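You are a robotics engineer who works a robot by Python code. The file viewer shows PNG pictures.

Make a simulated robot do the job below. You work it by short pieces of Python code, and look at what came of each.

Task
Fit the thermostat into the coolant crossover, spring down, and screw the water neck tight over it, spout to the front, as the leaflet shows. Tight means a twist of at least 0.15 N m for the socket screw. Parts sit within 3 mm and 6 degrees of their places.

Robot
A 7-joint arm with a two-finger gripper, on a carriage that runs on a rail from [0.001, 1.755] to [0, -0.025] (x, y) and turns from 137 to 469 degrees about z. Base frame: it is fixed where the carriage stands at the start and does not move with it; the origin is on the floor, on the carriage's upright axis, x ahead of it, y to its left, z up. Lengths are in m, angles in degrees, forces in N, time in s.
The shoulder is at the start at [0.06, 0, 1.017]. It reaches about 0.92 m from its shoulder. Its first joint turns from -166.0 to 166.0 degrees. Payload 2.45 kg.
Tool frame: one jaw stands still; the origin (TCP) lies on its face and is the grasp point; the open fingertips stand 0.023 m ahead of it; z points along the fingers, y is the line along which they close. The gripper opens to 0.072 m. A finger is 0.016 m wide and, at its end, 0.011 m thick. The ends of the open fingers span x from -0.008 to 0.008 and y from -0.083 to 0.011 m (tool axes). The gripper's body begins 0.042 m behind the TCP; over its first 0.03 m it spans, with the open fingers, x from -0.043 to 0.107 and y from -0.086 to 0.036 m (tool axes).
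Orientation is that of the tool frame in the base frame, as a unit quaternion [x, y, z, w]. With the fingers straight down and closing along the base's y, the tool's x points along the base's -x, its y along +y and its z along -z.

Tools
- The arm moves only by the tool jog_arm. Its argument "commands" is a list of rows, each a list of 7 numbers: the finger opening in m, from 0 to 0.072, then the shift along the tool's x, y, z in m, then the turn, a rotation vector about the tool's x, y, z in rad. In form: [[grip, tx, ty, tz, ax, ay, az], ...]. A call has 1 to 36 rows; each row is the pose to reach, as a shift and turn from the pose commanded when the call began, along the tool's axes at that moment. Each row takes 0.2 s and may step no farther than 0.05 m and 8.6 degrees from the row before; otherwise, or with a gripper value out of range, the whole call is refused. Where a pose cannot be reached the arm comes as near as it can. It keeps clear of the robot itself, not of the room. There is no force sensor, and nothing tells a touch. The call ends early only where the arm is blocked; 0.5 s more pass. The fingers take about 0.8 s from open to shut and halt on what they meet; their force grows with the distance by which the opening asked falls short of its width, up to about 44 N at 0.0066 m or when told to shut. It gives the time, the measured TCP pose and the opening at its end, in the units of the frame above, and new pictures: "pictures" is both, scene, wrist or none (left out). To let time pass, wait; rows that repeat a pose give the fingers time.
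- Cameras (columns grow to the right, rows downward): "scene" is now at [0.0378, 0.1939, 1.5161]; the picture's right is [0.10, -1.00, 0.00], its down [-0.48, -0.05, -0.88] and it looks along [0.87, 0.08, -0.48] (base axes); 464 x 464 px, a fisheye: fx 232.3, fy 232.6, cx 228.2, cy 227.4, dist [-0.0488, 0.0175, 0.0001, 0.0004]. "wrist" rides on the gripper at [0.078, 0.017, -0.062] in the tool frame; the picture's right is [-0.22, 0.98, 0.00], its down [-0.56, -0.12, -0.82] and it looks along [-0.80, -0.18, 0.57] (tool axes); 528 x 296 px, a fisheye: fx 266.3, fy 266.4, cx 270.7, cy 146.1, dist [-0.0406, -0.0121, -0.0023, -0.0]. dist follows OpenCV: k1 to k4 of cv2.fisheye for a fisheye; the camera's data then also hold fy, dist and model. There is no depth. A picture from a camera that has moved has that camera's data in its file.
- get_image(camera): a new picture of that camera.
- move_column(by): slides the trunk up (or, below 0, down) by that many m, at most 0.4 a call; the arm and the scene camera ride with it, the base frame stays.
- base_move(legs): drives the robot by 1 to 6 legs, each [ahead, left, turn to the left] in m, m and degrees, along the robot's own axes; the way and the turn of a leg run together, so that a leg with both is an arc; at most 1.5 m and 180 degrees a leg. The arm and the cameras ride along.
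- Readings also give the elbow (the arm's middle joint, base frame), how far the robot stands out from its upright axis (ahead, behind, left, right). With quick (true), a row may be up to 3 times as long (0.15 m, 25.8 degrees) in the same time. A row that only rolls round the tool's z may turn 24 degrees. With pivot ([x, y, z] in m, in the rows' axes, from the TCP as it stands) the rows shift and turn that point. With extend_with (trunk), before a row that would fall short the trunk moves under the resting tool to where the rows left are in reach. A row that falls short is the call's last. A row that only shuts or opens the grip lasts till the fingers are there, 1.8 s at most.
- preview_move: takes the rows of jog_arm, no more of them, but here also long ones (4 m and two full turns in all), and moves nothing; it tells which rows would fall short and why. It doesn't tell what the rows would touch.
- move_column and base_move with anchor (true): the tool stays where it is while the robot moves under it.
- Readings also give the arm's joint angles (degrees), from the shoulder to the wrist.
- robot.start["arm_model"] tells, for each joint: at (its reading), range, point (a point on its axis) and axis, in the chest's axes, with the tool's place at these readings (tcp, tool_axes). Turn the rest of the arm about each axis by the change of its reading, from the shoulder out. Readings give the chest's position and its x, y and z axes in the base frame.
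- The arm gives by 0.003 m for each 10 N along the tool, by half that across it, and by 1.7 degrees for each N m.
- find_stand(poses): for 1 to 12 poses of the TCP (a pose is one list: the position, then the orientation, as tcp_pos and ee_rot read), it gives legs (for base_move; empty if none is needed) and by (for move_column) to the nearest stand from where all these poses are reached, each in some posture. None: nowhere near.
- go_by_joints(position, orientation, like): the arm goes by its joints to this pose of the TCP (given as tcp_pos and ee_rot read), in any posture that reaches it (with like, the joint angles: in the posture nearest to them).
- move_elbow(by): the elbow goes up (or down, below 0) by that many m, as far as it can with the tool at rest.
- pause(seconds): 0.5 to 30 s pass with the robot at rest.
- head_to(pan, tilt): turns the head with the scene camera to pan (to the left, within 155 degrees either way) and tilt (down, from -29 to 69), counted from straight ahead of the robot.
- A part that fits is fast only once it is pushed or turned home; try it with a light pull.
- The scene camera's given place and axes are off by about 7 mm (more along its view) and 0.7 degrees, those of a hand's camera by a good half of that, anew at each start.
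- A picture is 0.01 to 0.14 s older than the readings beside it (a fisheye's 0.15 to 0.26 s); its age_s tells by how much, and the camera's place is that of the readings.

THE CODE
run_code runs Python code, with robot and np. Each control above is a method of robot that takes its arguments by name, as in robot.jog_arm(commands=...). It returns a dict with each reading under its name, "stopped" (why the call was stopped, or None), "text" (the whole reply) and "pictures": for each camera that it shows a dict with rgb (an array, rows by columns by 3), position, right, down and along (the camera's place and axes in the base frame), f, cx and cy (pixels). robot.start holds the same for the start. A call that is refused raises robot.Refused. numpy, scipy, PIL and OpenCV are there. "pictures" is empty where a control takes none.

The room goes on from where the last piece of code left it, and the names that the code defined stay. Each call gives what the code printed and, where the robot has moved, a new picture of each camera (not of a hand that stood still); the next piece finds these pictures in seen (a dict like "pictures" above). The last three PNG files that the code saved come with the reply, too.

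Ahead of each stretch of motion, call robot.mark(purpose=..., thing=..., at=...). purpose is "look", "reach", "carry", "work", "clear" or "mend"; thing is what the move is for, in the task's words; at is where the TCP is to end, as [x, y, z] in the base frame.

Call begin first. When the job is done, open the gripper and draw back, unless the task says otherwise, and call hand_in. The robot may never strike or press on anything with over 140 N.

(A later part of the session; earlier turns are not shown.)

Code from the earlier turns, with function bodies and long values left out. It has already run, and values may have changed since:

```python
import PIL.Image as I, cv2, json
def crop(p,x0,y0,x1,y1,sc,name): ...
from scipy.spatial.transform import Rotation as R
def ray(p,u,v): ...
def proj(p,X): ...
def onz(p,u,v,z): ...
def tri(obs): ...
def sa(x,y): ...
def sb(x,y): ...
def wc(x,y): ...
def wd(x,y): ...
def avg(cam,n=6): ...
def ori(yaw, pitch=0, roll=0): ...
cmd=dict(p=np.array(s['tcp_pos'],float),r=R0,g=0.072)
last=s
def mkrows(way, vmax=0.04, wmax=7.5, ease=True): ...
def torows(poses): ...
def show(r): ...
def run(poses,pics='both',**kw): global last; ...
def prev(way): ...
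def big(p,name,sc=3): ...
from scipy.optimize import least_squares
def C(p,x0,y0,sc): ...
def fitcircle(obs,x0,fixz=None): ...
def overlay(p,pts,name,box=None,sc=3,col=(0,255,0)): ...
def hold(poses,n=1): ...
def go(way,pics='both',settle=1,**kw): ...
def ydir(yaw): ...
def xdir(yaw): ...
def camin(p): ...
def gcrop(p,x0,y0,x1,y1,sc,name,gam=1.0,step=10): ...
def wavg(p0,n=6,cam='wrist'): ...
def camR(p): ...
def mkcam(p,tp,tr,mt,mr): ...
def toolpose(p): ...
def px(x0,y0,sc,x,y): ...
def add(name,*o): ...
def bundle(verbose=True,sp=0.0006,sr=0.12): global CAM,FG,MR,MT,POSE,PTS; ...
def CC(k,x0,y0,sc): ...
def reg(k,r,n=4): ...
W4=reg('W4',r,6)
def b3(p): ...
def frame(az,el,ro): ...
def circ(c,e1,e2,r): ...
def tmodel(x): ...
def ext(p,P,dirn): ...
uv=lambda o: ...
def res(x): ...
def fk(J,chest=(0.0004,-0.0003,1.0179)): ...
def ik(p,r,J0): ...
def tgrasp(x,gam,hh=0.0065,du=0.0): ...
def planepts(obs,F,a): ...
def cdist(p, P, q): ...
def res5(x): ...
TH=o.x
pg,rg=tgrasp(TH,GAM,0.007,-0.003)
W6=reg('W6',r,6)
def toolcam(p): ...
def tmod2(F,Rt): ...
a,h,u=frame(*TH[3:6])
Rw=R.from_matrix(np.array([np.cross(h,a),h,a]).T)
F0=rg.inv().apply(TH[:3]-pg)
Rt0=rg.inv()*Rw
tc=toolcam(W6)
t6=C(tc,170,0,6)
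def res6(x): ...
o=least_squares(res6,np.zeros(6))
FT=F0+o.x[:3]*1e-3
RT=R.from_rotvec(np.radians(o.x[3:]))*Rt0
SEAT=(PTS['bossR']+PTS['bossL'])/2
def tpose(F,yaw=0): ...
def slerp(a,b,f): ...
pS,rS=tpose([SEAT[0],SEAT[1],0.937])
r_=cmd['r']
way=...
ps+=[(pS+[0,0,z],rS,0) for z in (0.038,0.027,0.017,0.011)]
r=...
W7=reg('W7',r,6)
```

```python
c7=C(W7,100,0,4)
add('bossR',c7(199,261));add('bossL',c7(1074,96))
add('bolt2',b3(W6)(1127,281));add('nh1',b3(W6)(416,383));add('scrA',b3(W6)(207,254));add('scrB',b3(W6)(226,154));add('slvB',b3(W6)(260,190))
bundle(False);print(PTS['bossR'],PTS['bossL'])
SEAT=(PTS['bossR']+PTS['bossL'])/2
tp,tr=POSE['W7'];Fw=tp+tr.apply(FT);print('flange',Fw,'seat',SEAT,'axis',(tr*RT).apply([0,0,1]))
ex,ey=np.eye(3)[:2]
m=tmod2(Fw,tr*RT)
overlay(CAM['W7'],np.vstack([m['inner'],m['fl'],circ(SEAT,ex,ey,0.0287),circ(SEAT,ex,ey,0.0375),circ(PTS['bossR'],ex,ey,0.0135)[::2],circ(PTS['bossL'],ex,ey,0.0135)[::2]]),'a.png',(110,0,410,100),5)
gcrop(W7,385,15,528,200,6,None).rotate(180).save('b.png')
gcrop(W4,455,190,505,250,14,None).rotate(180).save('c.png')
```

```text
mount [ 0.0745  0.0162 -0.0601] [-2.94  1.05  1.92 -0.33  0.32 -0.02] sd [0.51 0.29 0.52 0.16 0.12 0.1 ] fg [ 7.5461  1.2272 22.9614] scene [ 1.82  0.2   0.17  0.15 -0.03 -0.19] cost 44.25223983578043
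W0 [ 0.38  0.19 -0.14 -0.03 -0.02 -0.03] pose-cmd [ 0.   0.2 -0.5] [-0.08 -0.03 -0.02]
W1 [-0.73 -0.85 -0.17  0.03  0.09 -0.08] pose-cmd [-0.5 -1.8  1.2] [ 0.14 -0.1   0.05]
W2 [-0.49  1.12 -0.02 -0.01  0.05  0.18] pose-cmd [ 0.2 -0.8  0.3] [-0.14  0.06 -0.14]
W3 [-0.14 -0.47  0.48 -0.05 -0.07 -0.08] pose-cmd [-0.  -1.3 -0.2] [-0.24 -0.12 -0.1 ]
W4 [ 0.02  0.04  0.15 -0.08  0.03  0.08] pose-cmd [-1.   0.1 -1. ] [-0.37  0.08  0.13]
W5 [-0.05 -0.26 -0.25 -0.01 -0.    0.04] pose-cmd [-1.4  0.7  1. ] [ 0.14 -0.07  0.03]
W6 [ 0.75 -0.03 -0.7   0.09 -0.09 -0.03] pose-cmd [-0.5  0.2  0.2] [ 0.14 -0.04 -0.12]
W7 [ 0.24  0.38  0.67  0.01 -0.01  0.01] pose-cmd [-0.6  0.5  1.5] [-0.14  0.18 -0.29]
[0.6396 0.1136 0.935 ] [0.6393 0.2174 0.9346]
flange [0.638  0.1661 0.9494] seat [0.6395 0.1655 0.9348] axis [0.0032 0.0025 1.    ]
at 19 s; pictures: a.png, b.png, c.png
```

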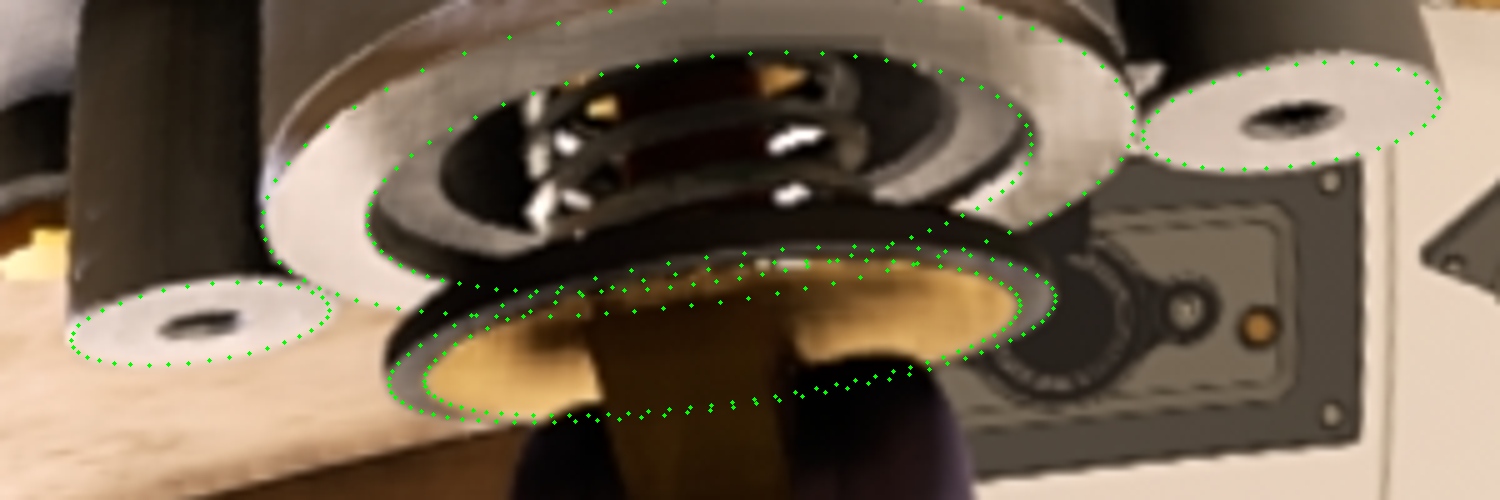

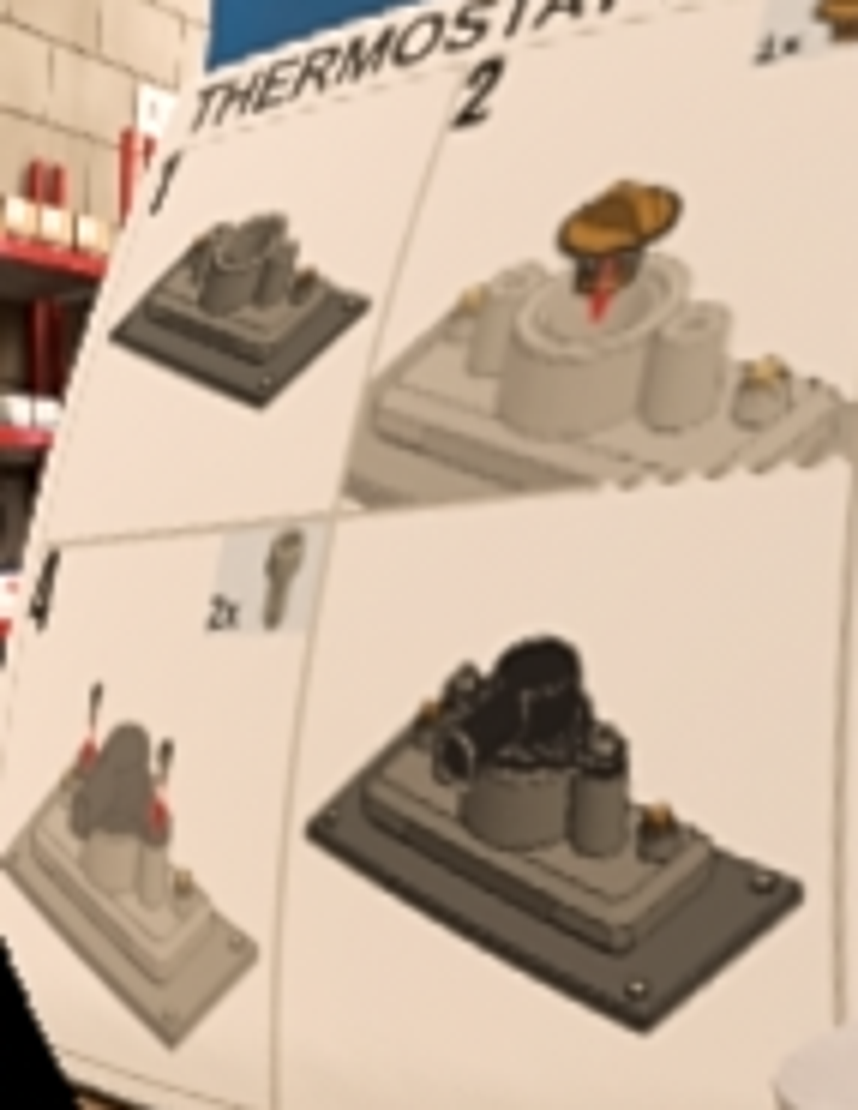

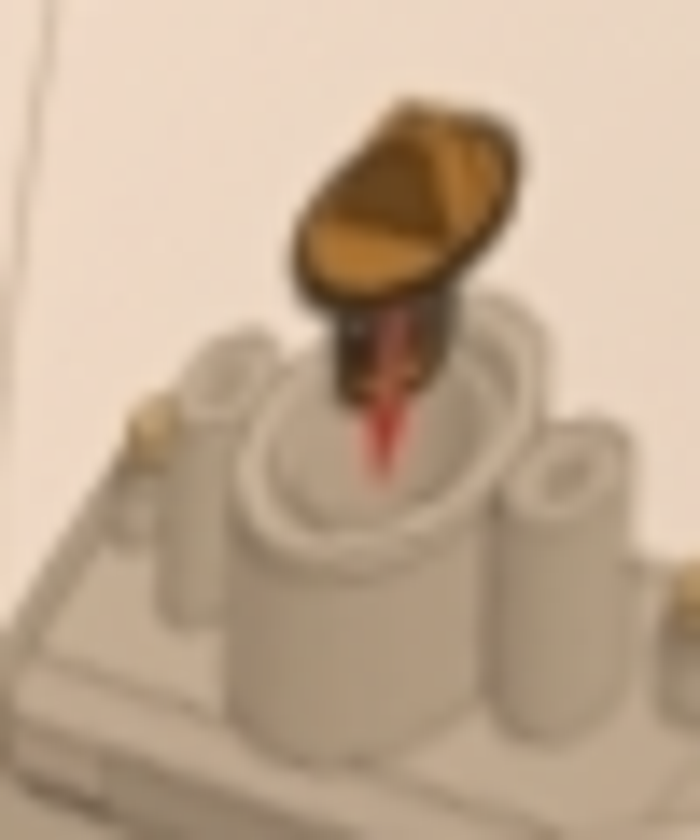

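```python
tc=toolcam(W7);t6=C(tc,170,0,6)
o=least_squares(res6,np.zeros(6));print(o.x)
FT=F0+o.x[:3]*1e-3;RT=R.from_rotvec(np.radians(o.x[3:]))*Rt0;print(FT)
n=14
fs=np.cumsum([.4]+[1]*(n-2)+[.4]);fs/=fs[-1]
ps=[(*tpose([SEAT[0],SEAT[1],0.948-0.002*f],90.2*f),0) for f in fs]
print(robot.preview_move(commands=torows(ps+[(*tpose([SEAT[0],SEAT[1],0.934],90),0)]))['text'])
J=np.array(last['joint angles'])
for p,r_,g in ps[1::2]:
    J,e=ik(p,r_,J);print(J.round(),round(e,2),fk(J)[2][3:].round(2).tolist())
```

```text
[ 0.5217  0.6414  0.8867  0.1977 -0.4265  0.7078]
[ 0.0073 -0.0054  0.0273]
every row is in reach
[-27.  32. -12. 110. -46.  -1.  55.] 0.0 [[0.28, 0.11, 1.34], [0.38, 0.13, 1.28], [0.51, 0.15, 1.11], [0.56, 0.16, 1.06]]
[ -6.  32.  11. 110. -58.  -2.  48.] 0.0 [[0.3, 0.03, 1.34], [0.39, 0.06, 1.29], [0.52, 0.12, 1.11], [0.56, 0.14, 1.06]]
[ 19.  39.  42. 108. -60.   9.  22.] 0.0 [[0.33, -0.07, 1.31], [0.42, -0.02, 1.26], [0.54, 0.09, 1.11], [0.57, 0.12, 1.06]]
[ 32.  51.  62. 105. -58.  23.  -7.] 0.0 [[0.36, -0.14, 1.26], [0.44, -0.08, 1.23], [0.56, 0.07, 1.11], [0.58, 0.1, 1.06]]
[ 36.  61.  72.  99. -56.  37. -33.] 0.0 [[0.37, -0.18, 1.21], [0.46, -0.12, 1.19], [0.58, 0.05, 1.11], [0.6, 0.09, 1.06]]
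[ 36.  67.  77.  93. -55.  52. -56.] 0.0 [[0.39, -0.19, 1.17], [0.48, -0.13, 1.16], [0.61, 0.04, 1.11], [0.62, 0.08, 1.06]]
[ 34.  70.  79.  87. -55.  62. -71.] 0.0 [[0.4, -0.18, 1.15], [0.49, -0.13, 1.15], [0.64, 0.04, 1.11], [0.63, 0.08, 1.06]]
at 19 s; pictures: scene, wrist
```

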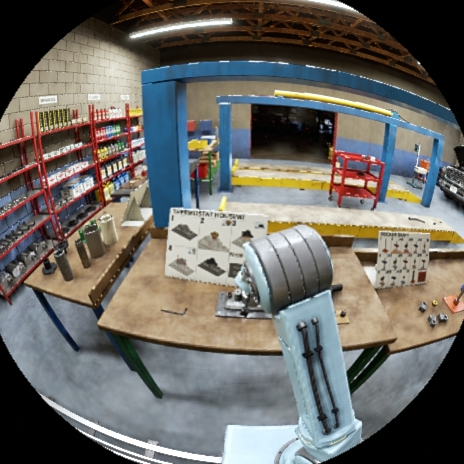

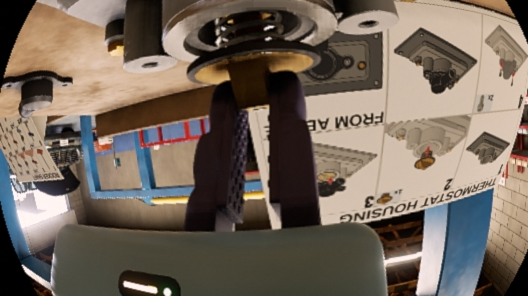

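```python
robot.mark(purpose="carry",thing="thermostat",at=list(tpose([SEAT[0],SEAT[1],0.9345],90.2)[0]))
ps=[(*tpose([SEAT[0],SEAT[1],0.948-0.004*f*f],90.2*f),0) for f in fs]
r=run(hold(ps))
W8=reg('W8',r,6);big(W8,'a.png')
def chk(k,name='c.png',box=(110,0,410,100),sc=5):
    tp,tr=POSE[k];Fw=tp+tr.apply(FT);print('flange',Fw,'seat',SEAT,'axis',(tr*RT).apply([0,0,1]))
    m=tmod2(Fw,tr*RT)
    overlay(CAM[k],np.vstack([m['inner'],m['fl'],circ(SEAT,ex,ey,0.0287),circ(SEAT,ex,ey,0.0375),circ(PTS['bossR'],ex,ey,0.0135)[::2],circ(PTS['bossL'],ex,ey,0.0135)[::2]]),name,box,sc)
chk('W8');gcrop(W8,110,0,410,100,5,'b.png',0.8)
```

```text
t 22.7 tcp [0.6327, 0.1533, 0.969] ypr [ 90.89 -39.51  -0.32] w 0.011 J [34.6, 71.9, 81.9, 87.5, -58.8, 64.2, -69.2] stopped None | err mm [-1.5 -0.4 -0.7]
flange [0.6377 0.1639 0.9439] seat [0.6395 0.1655 0.9348] axis [0.0011 0.0012 1.    ]
at 23 s; pictures: scene, wrist, a.png, c.png, b.png
```

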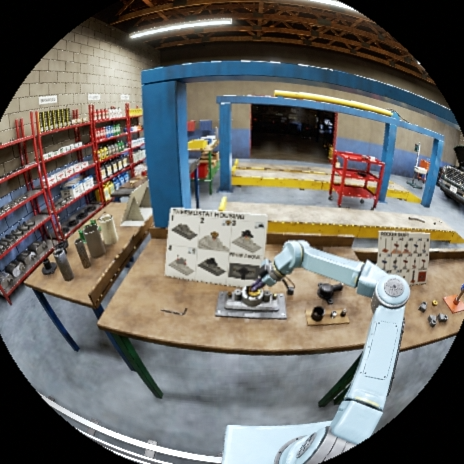

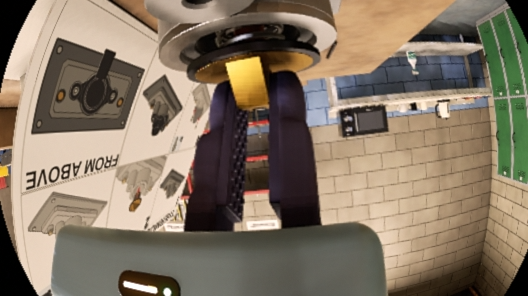

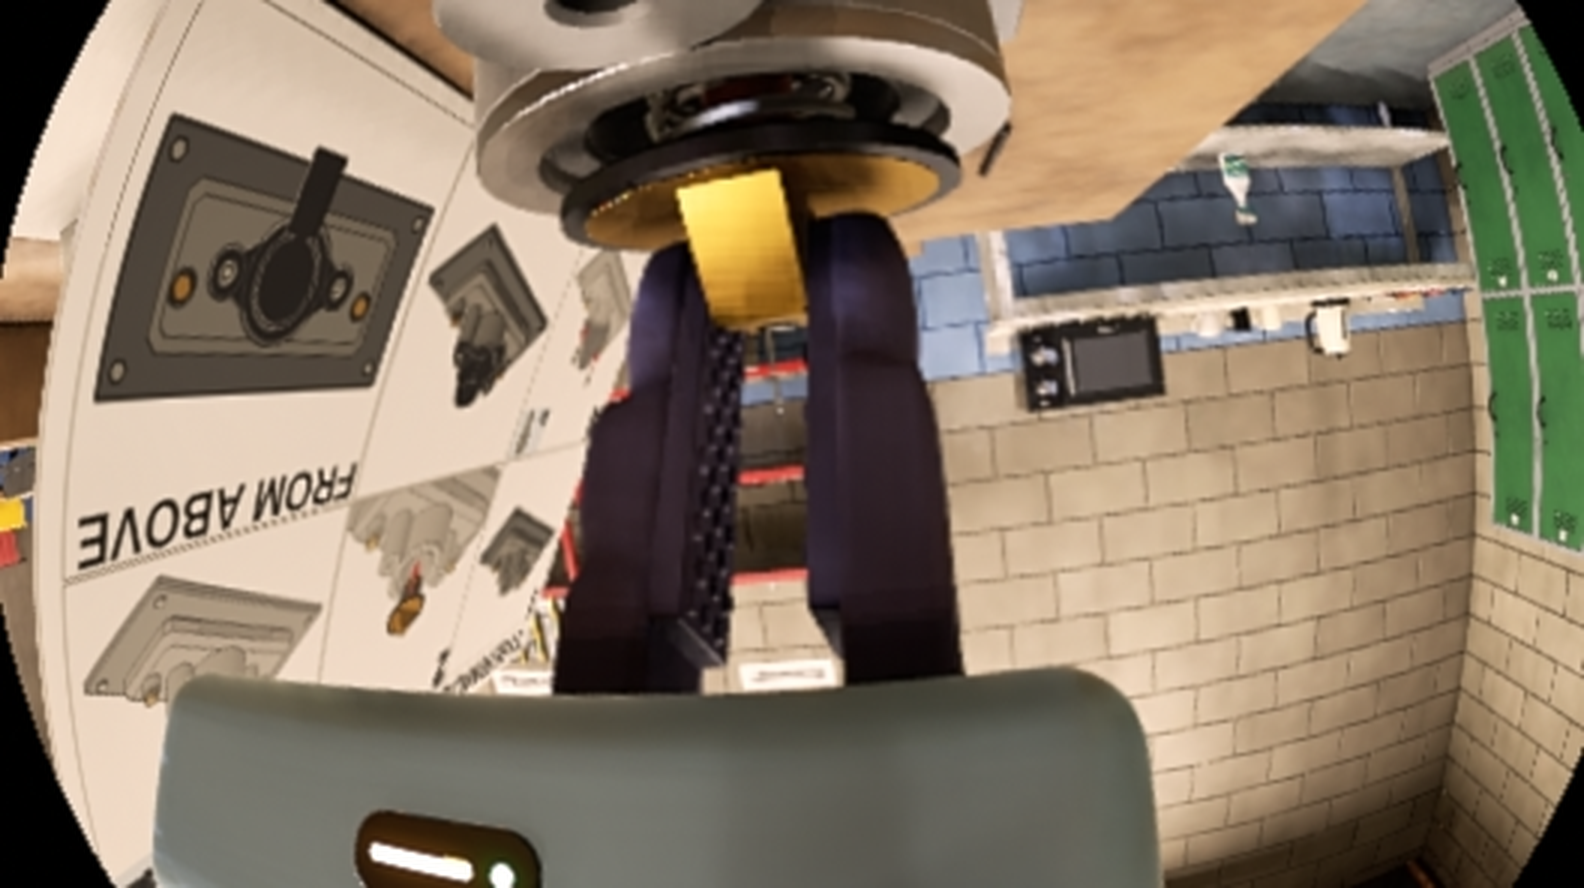

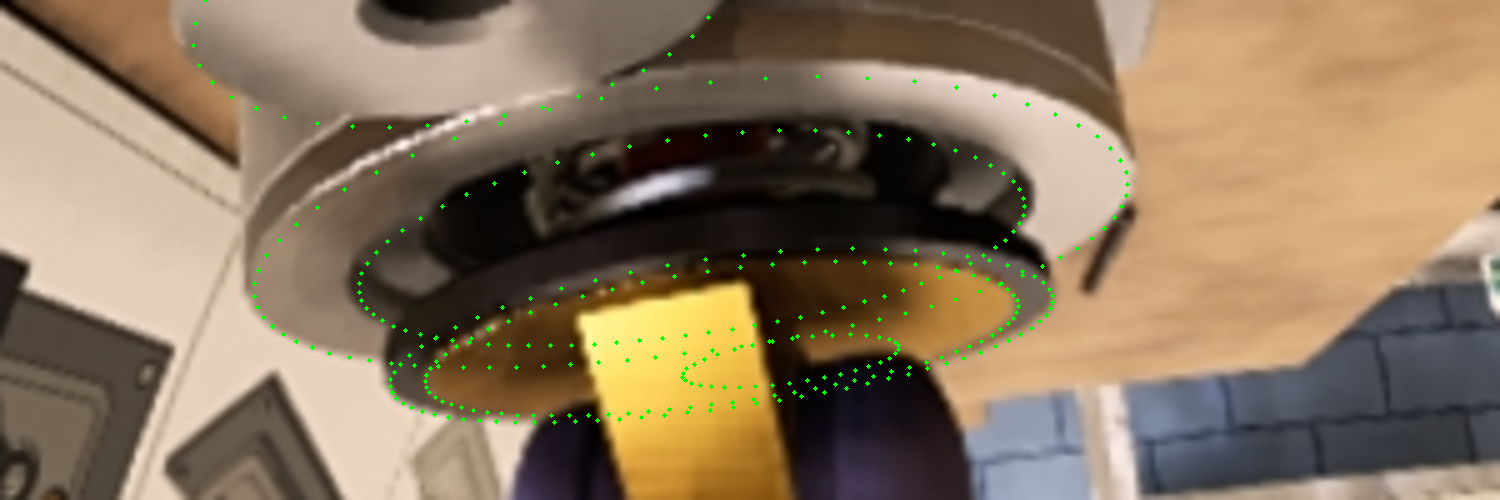

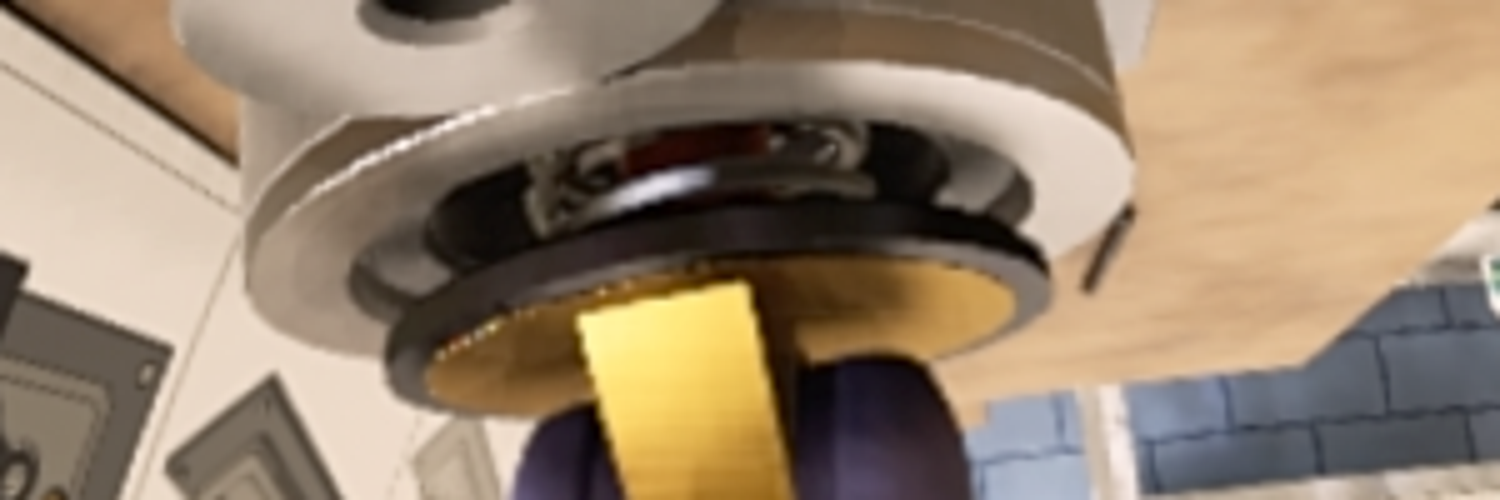

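```python
def fitseat(k,cf,outer,rec,Ro=0.0375,Rr=0.0287):
    cam=CAM[k];f=C(cam,*cf)
    def rs(x):
        c=SEAT+x*1e-3
        return np.array([cdist(cam,circ(c,ex,ey,Ro),uv(f(*q))) for q in outer]+[cdist(cam,circ(c,ex,ey,Rr),uv(f(*q))) for q in rec])
    o=least_squares(rs,np.zeros(3));return o.x,o.fun.round(1)
O8=[(245,285),(275,222),(380,150),(540,97),(700,66),(850,60),(1000,85),(1110,135),(1135,185),(1100,235),(300,345),(260,315)]
R8=[(348,275),(390,228),(470,180),(600,140),(750,120),(880,122),(980,150),(1033,195),(1020,222),(365,310)]
O7=[(262,215),(1135,135),(1090,195),(330,297),(1100,65),(320,125)]
R7=[(367,215),(400,165),(500,105),(620,68),(790,50),(930,68),(1030,135),(1000,190),(410,270),(490,287)]
for Ro,Rr in((0.0375,0.0287),(0.038,0.029)):
    print(fitseat('W8',(110,0,5),O8,R8,Ro,Rr));print(fitseat('W7',(110,0,5),O7,R7,Ro,Rr))
print(MT)
```

```text
(array([-0.493 , -2.5563,  0.1979]), array([-0.4,  0.3,  0.8, -0.1,  0.4,  0.6, -0.6, -0.7,  0. ,  0.7,  0.5,
       -0.7,  0.5, -0.6,  0.1, -0. , -0.1,  0.3, -0.5,  0.5, -0.1,  0.1]))
(array([-0.5493,  0.1009,  0.2176]), array([-0.4,  0.2,  0.8,  0.8, -0.4,  0.8, -0.4, -0.4, -0. ,  0.2,  0.3,
        0. , -0.3, -0.6, -0.1, -0.3]))
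(array([-0.227 , -1.2255, -0.2226]), array([-0.5,  0.2,  0.7, -0.1,  0.4,  0.5, -0.7, -0.8, -0.1,  0.6,  0.5,
       -0.8,  0.6, -0.5,  0.1,  0.1,  0. ,  0.3, -0.4,  0.7, -0. ,  0.2]))
(array([ 0.7676, -0.1589, -0.2722]), array([-0.5,  0.1,  0.8,  0.7, -0.5,  0.7, -0.3, -0.3,  0. ,  0.2,  0.3,
        0.1, -0.2, -0.5,  0. , -0.3]))
[ 0.0745  0.0162 -0.0601]
at 23 s; pictures: none, as the robot has not moved
```

```python
p0=cmd['p'].copy();r_=cmd['r']
ps=[(p0+[0.0012,0.0002,-0.002],r_,0),(p0+[0.0015,0.0003,-0.0055],r_,0),(p0+[0.0015,0.0003,-0.008],r_,0),(p0+[0.0015,0.0003,-0.0098],r_,0)]
r=run(hold(ps))
W9=reg('W9',r,6)
chk('W9',box=(130,10,380,110),sc=6);gcrop(W9,130,10,380,110,6,'b.png',0.8)
```

```text
t 23.7 tcp [0.6363, 0.1529, 0.9598] ypr [ 90.85 -39.58  -0.22] w 0.011 J [34.4, 72.6, 81.2, 87.5, -59.0, 63.3, -69.2] stopped None | err mm [ 0.6 -1.1 -0.1]
flange [0.6402 0.1645 0.9347] seat [0.6395 0.1655 0.9348] axis [0.0013 0.0002 1.    ]
at 24 s; pictures: scene, wrist, c.png, b.png
```

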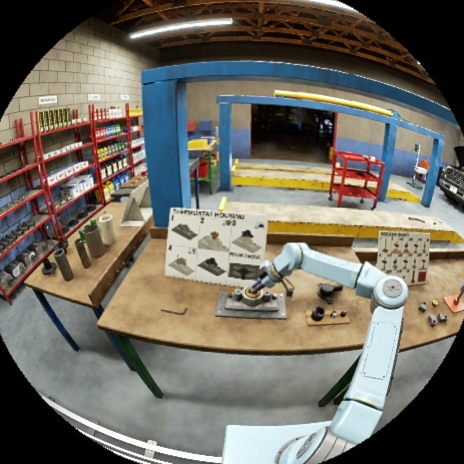

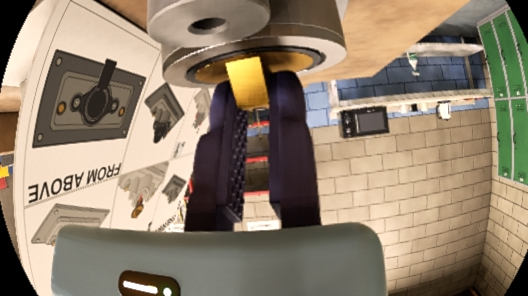

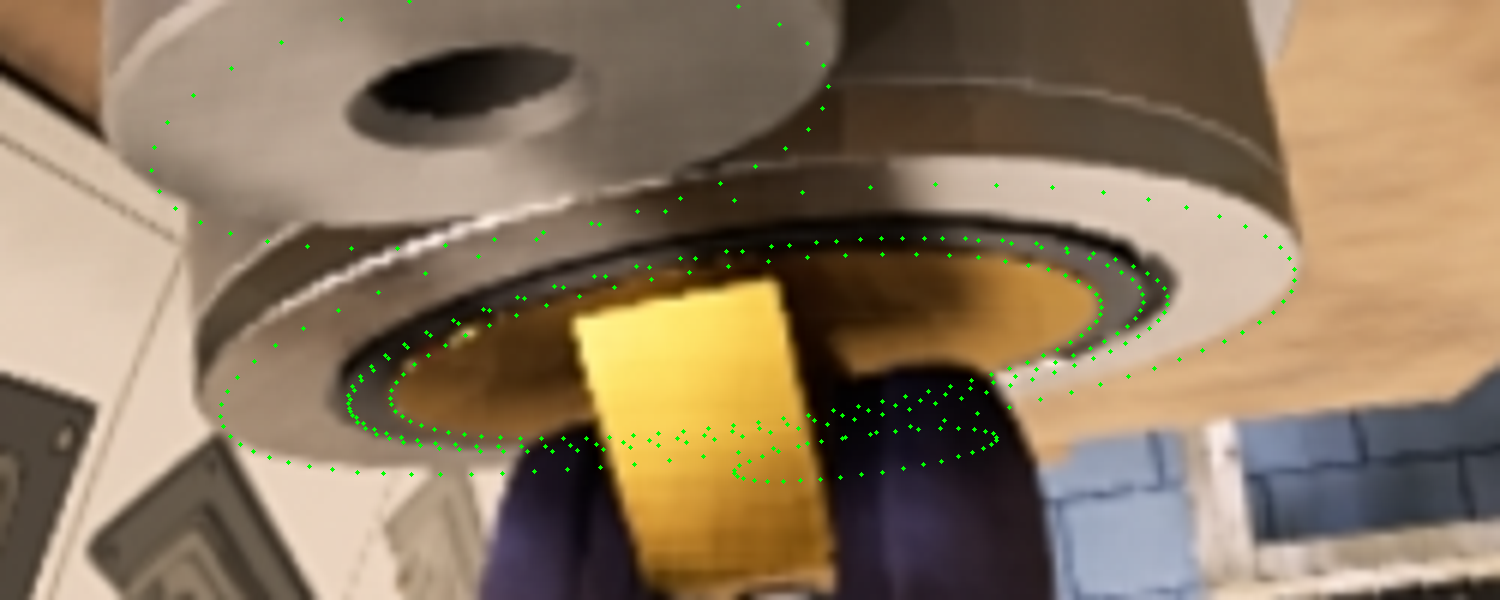

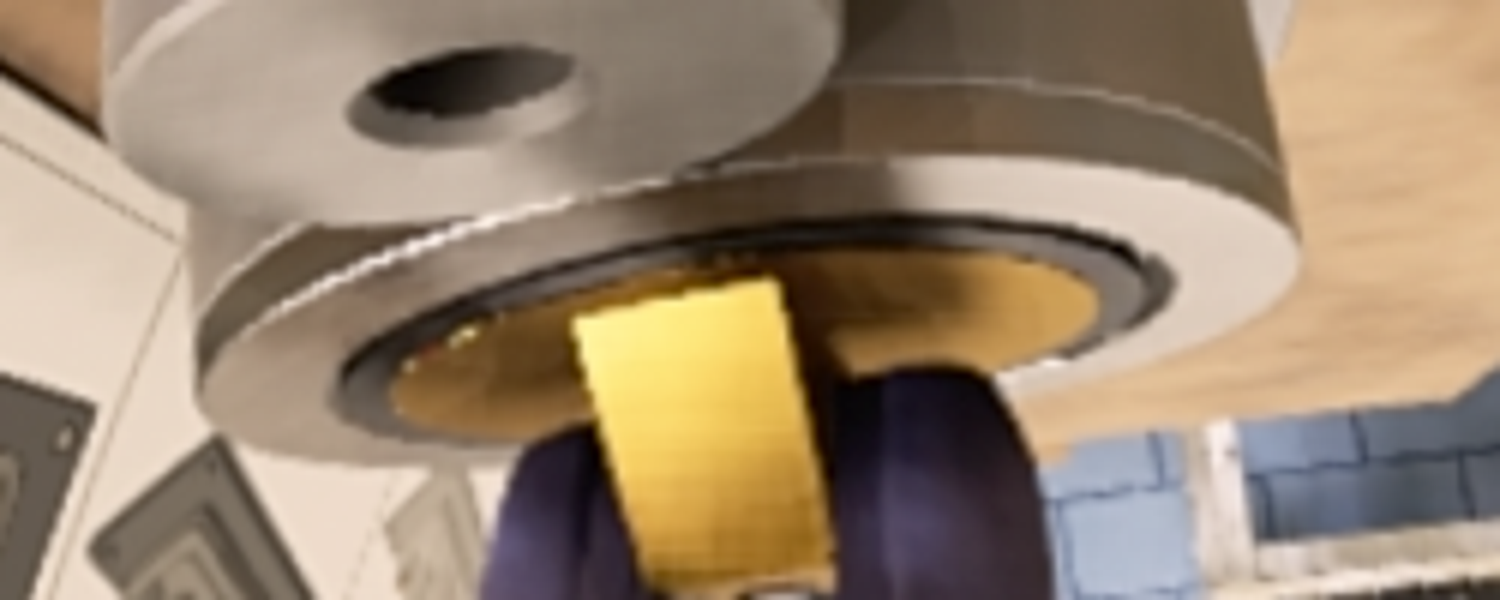

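```python
print({k:PTS[k].round(4).tolist() for k in ('nh1','nh2','ntop','scrA','scrB','slvB')})
n2=CC('W2',310,60,7)
NC=(PTS['nh1']+PTS['nh2'])/2
print('top',fitcircle([n2(452,570),n2(490,480),n2(600,410),n2(700,392),n2(790,405),n2(825,460),n2(790,550),n2(660,632),n2(540,648),n2(475,620)],[*NC[:2],0.896,0.02],0.896))
print('shoulder',fitcircle([n2(435,465),n2(500,395),n2(600,345),n2(700,333),n2(790,345)],[*NC[:2],0.896,0.02],0.892))
print('base',fitcircle([n2(382,380),n2(420,300),n2(500,235),n2(630,198),n2(720,215),n2(760,260)],[*NC[:2],0.896,0.02],0.869))
print('flange',fitcircle([n2(430,215),n2(520,163),n2(640,138),n2(730,152),n2(790,200)],[*NC[:2],0.896,0.02],0.869))
print('ear',fitcircle([n2(88,355),n2(120,300),n2(200,272),n2(110,405),n2(180,422)],[*PTS['nh1'][:2],0.896,0.02],0.869))
print('hole',fitcircle([n2(160,360),n2(195,332),n2(233,350),n2(195,380)],[*PTS['nh1'][:2],0.896,0.004],0.869))
print(np.degrees(np.arctan2(*(PTS['nh2']-PTS['nh1'])[[1,0]])),np.linalg.norm(PTS['nh2']-PTS['nh1']))
gcrop(W7,0,60,90,130,10,'a.png',0.7)
```

```text
{'nh1': [0.6614, -0.1543, 0.8692], 'nh2': [0.762, -0.1334, 0.8707], 'ntop': [0.7121, -0.1439, 0.8961], 'scrA': [0.581, -0.1869, 0.896], 'scrB': [0.5668, -0.1406, 0.8953], 'slvB': [0.5817, -0.1451, 0.8879]}
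top (array([ 0.7136, -0.1459,  0.896 ,  0.0255]), array([-0.87,  0.14,  0.47, -0.32,  0.53, -0.36, -0.48,  0.24,  0.84,
       -0.19]))
shoulder (array([ 0.7121, -0.1435,  0.896 ,  0.0285]), array([-0.29,  0.38,  0.34, -0.85,  0.41]))
base (array([ 0.7132, -0.1447,  0.8881,  0.0275]), array([ 0.28, -0.29, -0.18,  0.15,  0.44, -0.4 ]))
flange (array([ 0.7111, -0.1403,  0.8958,  0.0325]), array([ 0.06, -0.06, -0.1 ,  0.21, -0.1 ]))
ear (array([ 0.6613, -0.1538,  0.895 ,  0.0136]), array([-0.3 ,  0.15, -0.02,  0.28, -0.11]))
hole (array([ 0.6617, -0.1548,  0.9026,  0.0045]), array([ 0.09, -0.09,  0.08, -0.08]))
11.72355107129038 0.10274463446973185
at 24 s; pictures: a.png
```

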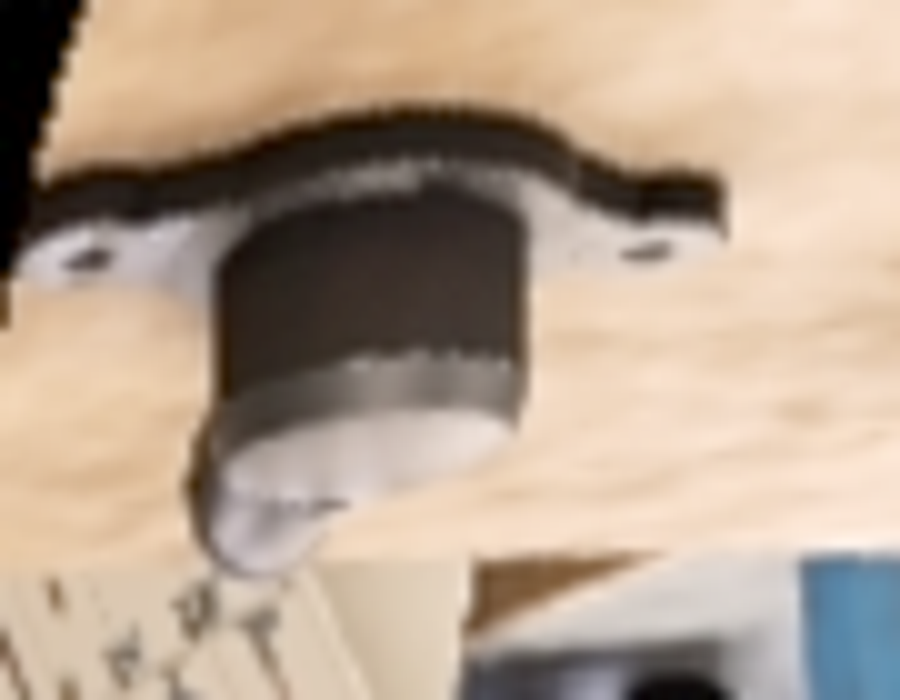

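```python
p0=cmd['p'].copy()+[0,0,-0.002];r_=cmd['r']
ps=[(p0,r_,0),(p0,r_,0)]
r=run(ps,'none')
robot.mark(purpose="clear",thing="thermostat",at=list(p0+r_.apply([0,0.003,-0.03])+[0,0,0.015]))
ps=[(p0+[0,0,0.001],r_,0.02),(p0+r_.apply([0,0.002,0])+[0,0,0.0015],r_,0.022),(p0+r_.apply([0,0.003,-0.008])+[0,0,0.006],r_,0.026),(p0+r_.apply([0,0.003,-0.03])+[0,0,0.015],slerp(r_,ori(101.7),0.15),0.032)]
r=run(ps)
W10=reg('W10',r,4);gcrop(W10,110,0,410,130,5,'b.png',0.8)
```

```text
t 24.2 tcp [0.6363, 0.1529, 0.9598] ypr [ 90.85 -39.58  -0.22] w 0.011 J [34.4, 72.7, 81.2, 87.4, -59.0, 63.3, -69.2] stopped None | err mm [ 0.6 -1.1  1.9]
t 25.5 tcp [0.6323, 0.1337, 0.9964] ypr [ 93.05 -33.62  -0.84] w 0.0314 J [34.7, 66.6, 80.6, 85.7, -59.1, 71.0, -73.4] stopped None | err mm [-0.5 -1.1  0.4]
at 25 s; pictures: scene, wrist, b.png
```

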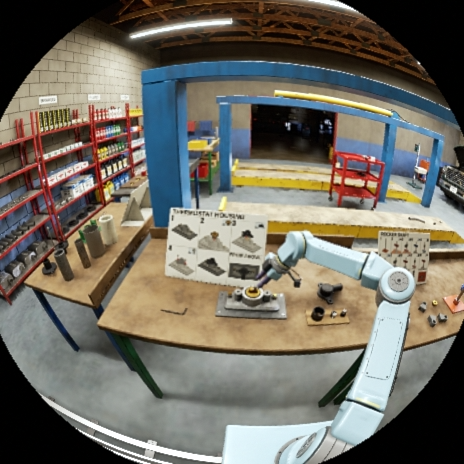

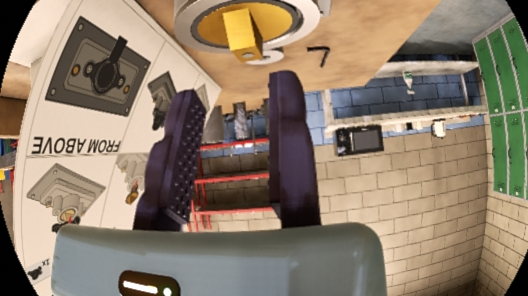

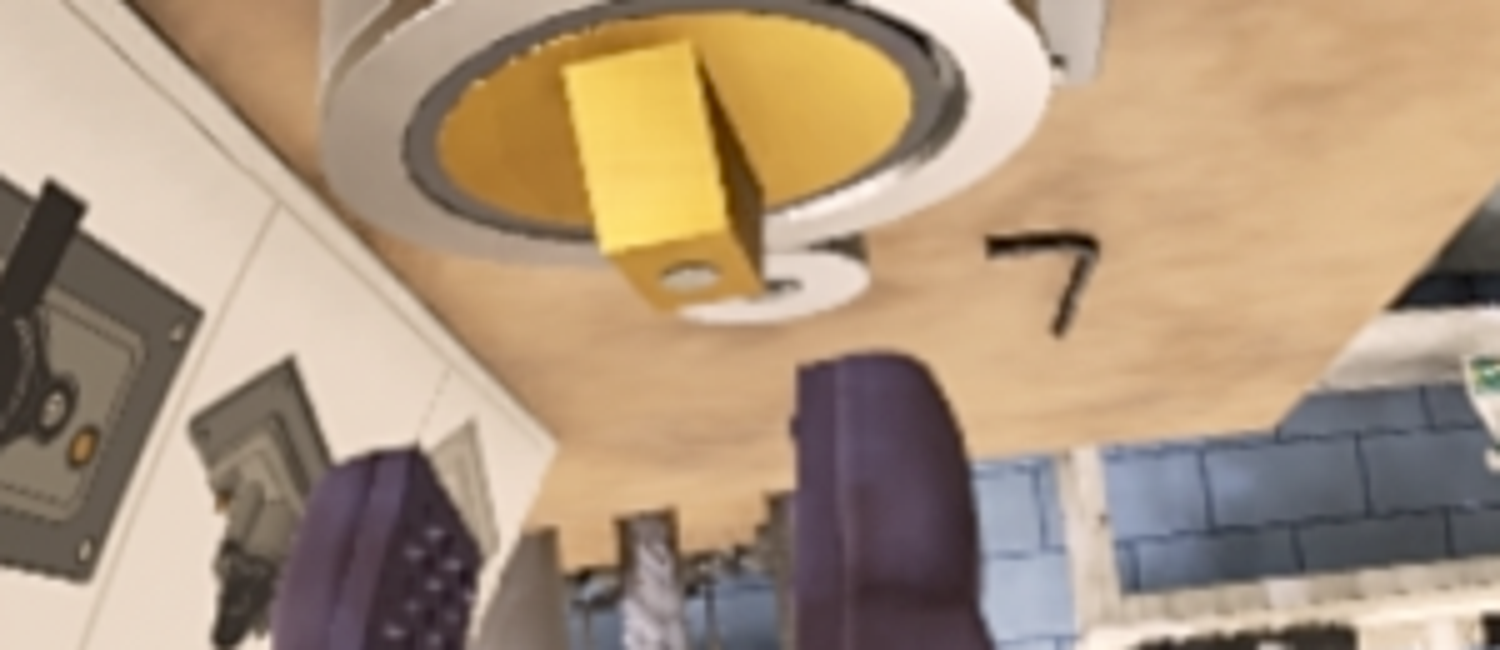

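```python
yw=101.7
pN=np.array([NC[0],NC[1],0.896])+ydir(yw)*0.027
robot.mark(purpose="reach",thing="water neck",at=list(pN))
r_=cmd['r']
way=[(np.array([0.65,0.03,1.0]),slerp(r_,ori(yw),0.5),0.055),(pN+ydir(yw)*0.006+[0,0.03,0.062],slerp(r_,ori(yw),0.95),0.07),(pN+ydir(yw)*0.006+[0,0,0.04],ori(yw),0.07)]
ps=hold(mkrows(way,vmax=0.035));print(robot.preview_move(commands=torows(ps))['text'])
r=run(ps)
W11=reg('W11',r,6);big(W11,'a.png')
```

```text
every row is in reach
t 27.8 tcp [0.6778, -0.1516, 0.9359] ypr [101.77  -0.11   0.23] w 0.0695 J [39.9, 63.1, 58.7, 69.4, -78.2, 88.5, -111.3] stopped None | err mm [-1.6 -1.  -0.1]
at 28 s; pictures: scene, wrist, a.png
```

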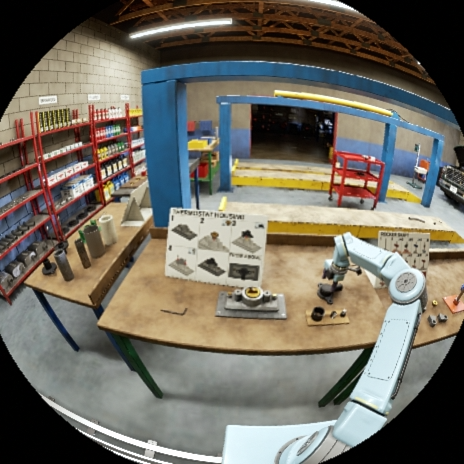

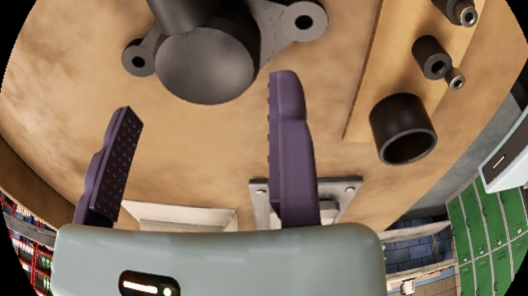

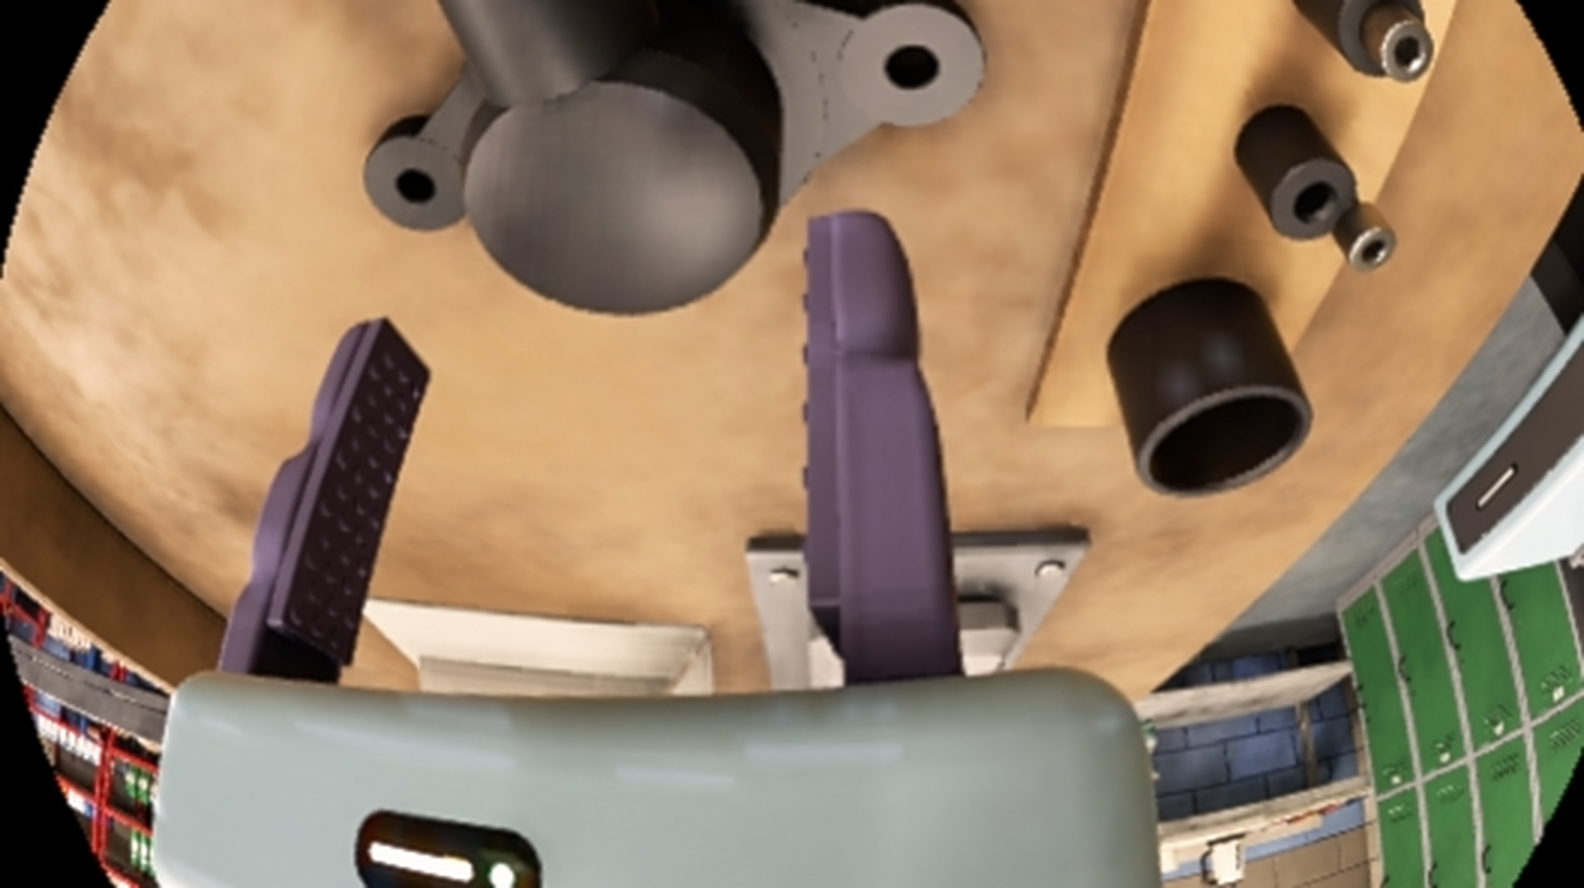

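```python
def blob(p,u,v,rad,dark=True,frac=0.5):
    g=p['rgb'].astype(float).mean(2); sc=6
    x0,y0=int(round(u))-rad,int(round(v))-rad
    pad=cv2.copyMakeBorder(g,40,40,40,40,cv2.BORDER_REPLICATE)
    a=cv2.resize(pad[y0+40:y0+40+2*rad+1,x0+40:x0+40+2*rad+1],None,fx=sc,fy=sc,interpolation=cv2.INTER_CUBIC)
    if not dark: a=-a
    cy,cx=int((v-y0+.5)*sc),int((u-x0+.5)*sc)
    lo=a[cy-6:cy+7,cx-6:cx+7].min();hi=np.median(np.r_[a[0],a[-1],a[:,0],a[:,-1]])
    m=(a<lo+frac*(hi-lo)).astype(np.uint8);n,l=cv2.connectedComponents(m);k=l[cy,cx]
    ys,xs=np.nonzero(l==k)
    return (p,x0+(xs.mean()+.5)/sc-.5,y0+(ys.mean()+.5)/sc-.5)
h1=blob(W11,912/3-.5,66/3-.5,13);h2=blob(W11,415/3-.5,185/3-.5,10);print(h1[1:],h2[1:])
add('nh1',h1);add('nh2',h2);add('scrA',b3(W11)(1407,50));add('scrB',b3(W11)(1372,247));add('slvB',b3(W11)(1313,201))
add('bolt1',b3(W11)(1050,570));add('bolt2',b3(W11)(783,575))
bundle()
NC=(PTS['nh1']+PTS['nh2'])/2;print(NC,np.degrees(np.arctan2(*(PTS['nh2']-PTS['nh1'])[[1,0]])),np.linalg.norm(PTS['nh2']-PTS['nh1']))
n2=CC('W2',310,60,7);n11=CC('W11',0,0,3)
print('top',fitcircle([n2(452,570),n2(490,480),n2(600,410),n2(700,392),n2(790,405),n2(825,460),n2(790,550),n2(660,632),n2(540,648),n2(475,620),n11(466,190),n11(495,120),n11(640,82),n11(730,125),n11(762,200),n11(725,277),n11(630,314),n11(520,280)],[*NC[:2],0.896,0.025]))
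overlay(CAM['W11'],np.vstack([circ([*NC[:2],0.870],ex,ey,0.027),circ([*NC[:2],0.892],ex,ey,0.027)]),'a.png',(100,0,350,120),6)
```

```text
(np.float64(303.45318313352624), np.float64(21.93614211565844)) (np.float64(138.13457951848085), np.float64(61.62656832824686))
fing 0.072 1 [-0.17 -0.12]
fing 0.072 -1 [-0.33  0.08]
fing 0.06 1 [-0.33  0.43]
fing 0.06 -1 [-0.42  0.33]
fing 0.026 1 [ 0.98 -0.25]
fing 0.026 -1 [ 0.83 -0.44]
fing None 1 [ 0.2  -0.32]
pin [ 0.581  -0.081   0.9214] [('W0', 0.4), ('W1', 0.2), ('W2', 0.2)]
scrA [ 0.5804 -0.1883  0.895 ] [('W0', 0.0), ('W1', 0.3), ('W2', 0.7), ('S', 0.4), ('W4', 0.3), ('W5', 0.3), ('W6', 0.2), ('W11', 0.1)]
scrB [ 0.5664 -0.1422  0.8942] [('W0', 0.2), ('W1', 0.3), ('W2', 1.1), ('S', 0.3), ('W4', 0.1), ('W5', 0.8), ('W6', 0.5), ('W11', 0.4)]
slvB [ 0.5812 -0.1464  0.887 ] [('W0', 0.4), ('W1', 0.3), ('W2', 0.9), ('W4', 0.5), ('W3', 0.1), ('W5', 1.0), ('W6', 0.2), ('W11', 0.2)]
nh1 [ 0.6609 -0.1557  0.8683] [('W0', 0.5), ('W2', 0.1), ('S', 0.3), ('W4', 0.3), ('W3', 0.3), ('W5', 0.3), ('W6', 0.2), ('W11', 0.1)]
nh2 [ 0.763  -0.1363  0.8685] [('W2', 0.1), ('S', 0.3), ('W4', 0.1), ('W3', 0.2), ('W11', 0.0)]
ntop [ 0.7118 -0.1457  0.8949] [('W0', 0.1), ('W2', 0.3), ('W3', 0.0), ('W4', 0.4)]
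t1 [ 0.5785 -0.0925  0.9209] [('W1', 0.1), ('W2', 0.0)]
t2 [ 0.5722 -0.0732  0.9211] [('W1', 0.3), ('W2', 0.2)]
t3 [ 0.5835 -0.0695  0.9201] [('W1', 0.8), ('W2', 0.5)]
t4 [ 0.5905 -0.088   0.921 ] [('W1', 0.7), ('W2', 0.5)]
b2 [ 0.5693 -0.0651  0.9054] [('W1', 0.7), ('W2', 0.5)]
b3 [ 0.5803 -0.0614  0.9045] [('W1', 0.4), ('W2', 0.2)]
boardFR [ 0.5439 -0.2109  0.8642] [('W0', 0.2), ('W1', 0.2), ('S', 0.6)]
bolt1 [0.59   0.0475 0.8703] [('W0', 0.4), ('W1', 0.1), ('S', 0.7), ('W11', 0.2)]
bolt2 [0.6929 0.0481 0.8695] [('W0', 0.4), ('W1', 0.3), ('S', 0.2), ('W4', 0.6), ('W5', 0.2), ('W6', 0.2), ('W11', 0.4)]
bossR [0.6405 0.1128 0.934 ] [('S', 0.0), ('W0', 0.2), ('W4', 0.1), ('W7', 0.1)]
bossL [0.6404 0.2168 0.9339] [('S', 0.3), ('W0', 0.1), ('W4', 0.0), ('W7', 0.0)]
mount [ 0.0733  0.0161 -0.0596] [-4.11  0.93  2.36 -0.18  0.09  0.04] sd [0.46 0.29 0.52 0.12 0.11 0.09] fg [ 7.4291  1.0514 22.8071] scene [ 1.4   1.26  1.41  0.11  0.11 -0.08] cost 63.925046949511966
W0 [-0.01  0.07 -0.1   0.02  0.01  0.01] pose-cmd [-0.4  0.1 -0.4] [-0.03  0.    0.02]
W1 [-1.49 -1.42 -0.36  0.    0.16 -0.1 ] pose-cmd [-1.2 -2.4  1. ] [ 0.12 -0.03  0.03]
W2 [-0.44  0.8   0.01 -0.02  0.06  0.18] pose-cmd [ 0.3 -1.1  0.3] [-0.15  0.07 -0.13]
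W3 [-0.18 -0.63  0.53 -0.06 -0.04 -0.07] pose-cmd [-0.1 -1.4 -0.2] [-0.25 -0.09 -0.1 ]
W4 [-0.06  0.    0.24 -0.07  0.04  0.07] pose-cmd [-1.1  0.1 -0.9] [-0.36  0.09  0.12]
W5 [ 0.15 -0.41 -0.33  0.02 -0.02  0.01] pose-cmd [-1.2  0.5  0.9] [ 0.17 -0.08  0.  ]
W6 [ 0.8  -0.19 -0.88  0.12 -0.1  -0.04] pose-cmd [-0.5  0.   0.1] [ 0.16 -0.05 -0.13]
W7 [ 0.08  0.16 -0.16  0.   -0.    0.01] pose-cmd [-0.7  0.3  0.6] [-0.15  0.19 -0.3 ]
W8 [ 0. -0.  0. -0. -0. -0.] pose-cmd [-1.8 -1.6 -0.1] [-0.07  0.06 -0.11]
W9 [ 0. -0.  0. -0. -0. -0.] pose-cmd [-0.8 -1.3  0.5] [-0.01  0.08 -0.24]
W10 [ 0. -0. -0. -0. -0.  0.] pose-cmd [-1.8 -2.5  1.1] [0.02 0.09 0.13]
W11 [ 0.84  3.38  1.31  0.09 -0.02 -0.04] pose-cmd [-0.6  1.1  0.9] [ 0.13  0.28 -0.06]
[ 0.712  -0.146   0.8684] 10.759946002355692 0.10392365248183087
top (array([ 0.7117, -0.1464,  0.896 ,  0.025 ]), array([-0.91,  0.  ,  0.43, -0.14,  1.  ,  0.3 ,  0.15,  0.62,  1.03,
       -0.11, -0.32, -0.86, -0.39,  1.41, -0.15, -1.44,  0.44, -0.14]))
at 28 s; pictures: a.png
```

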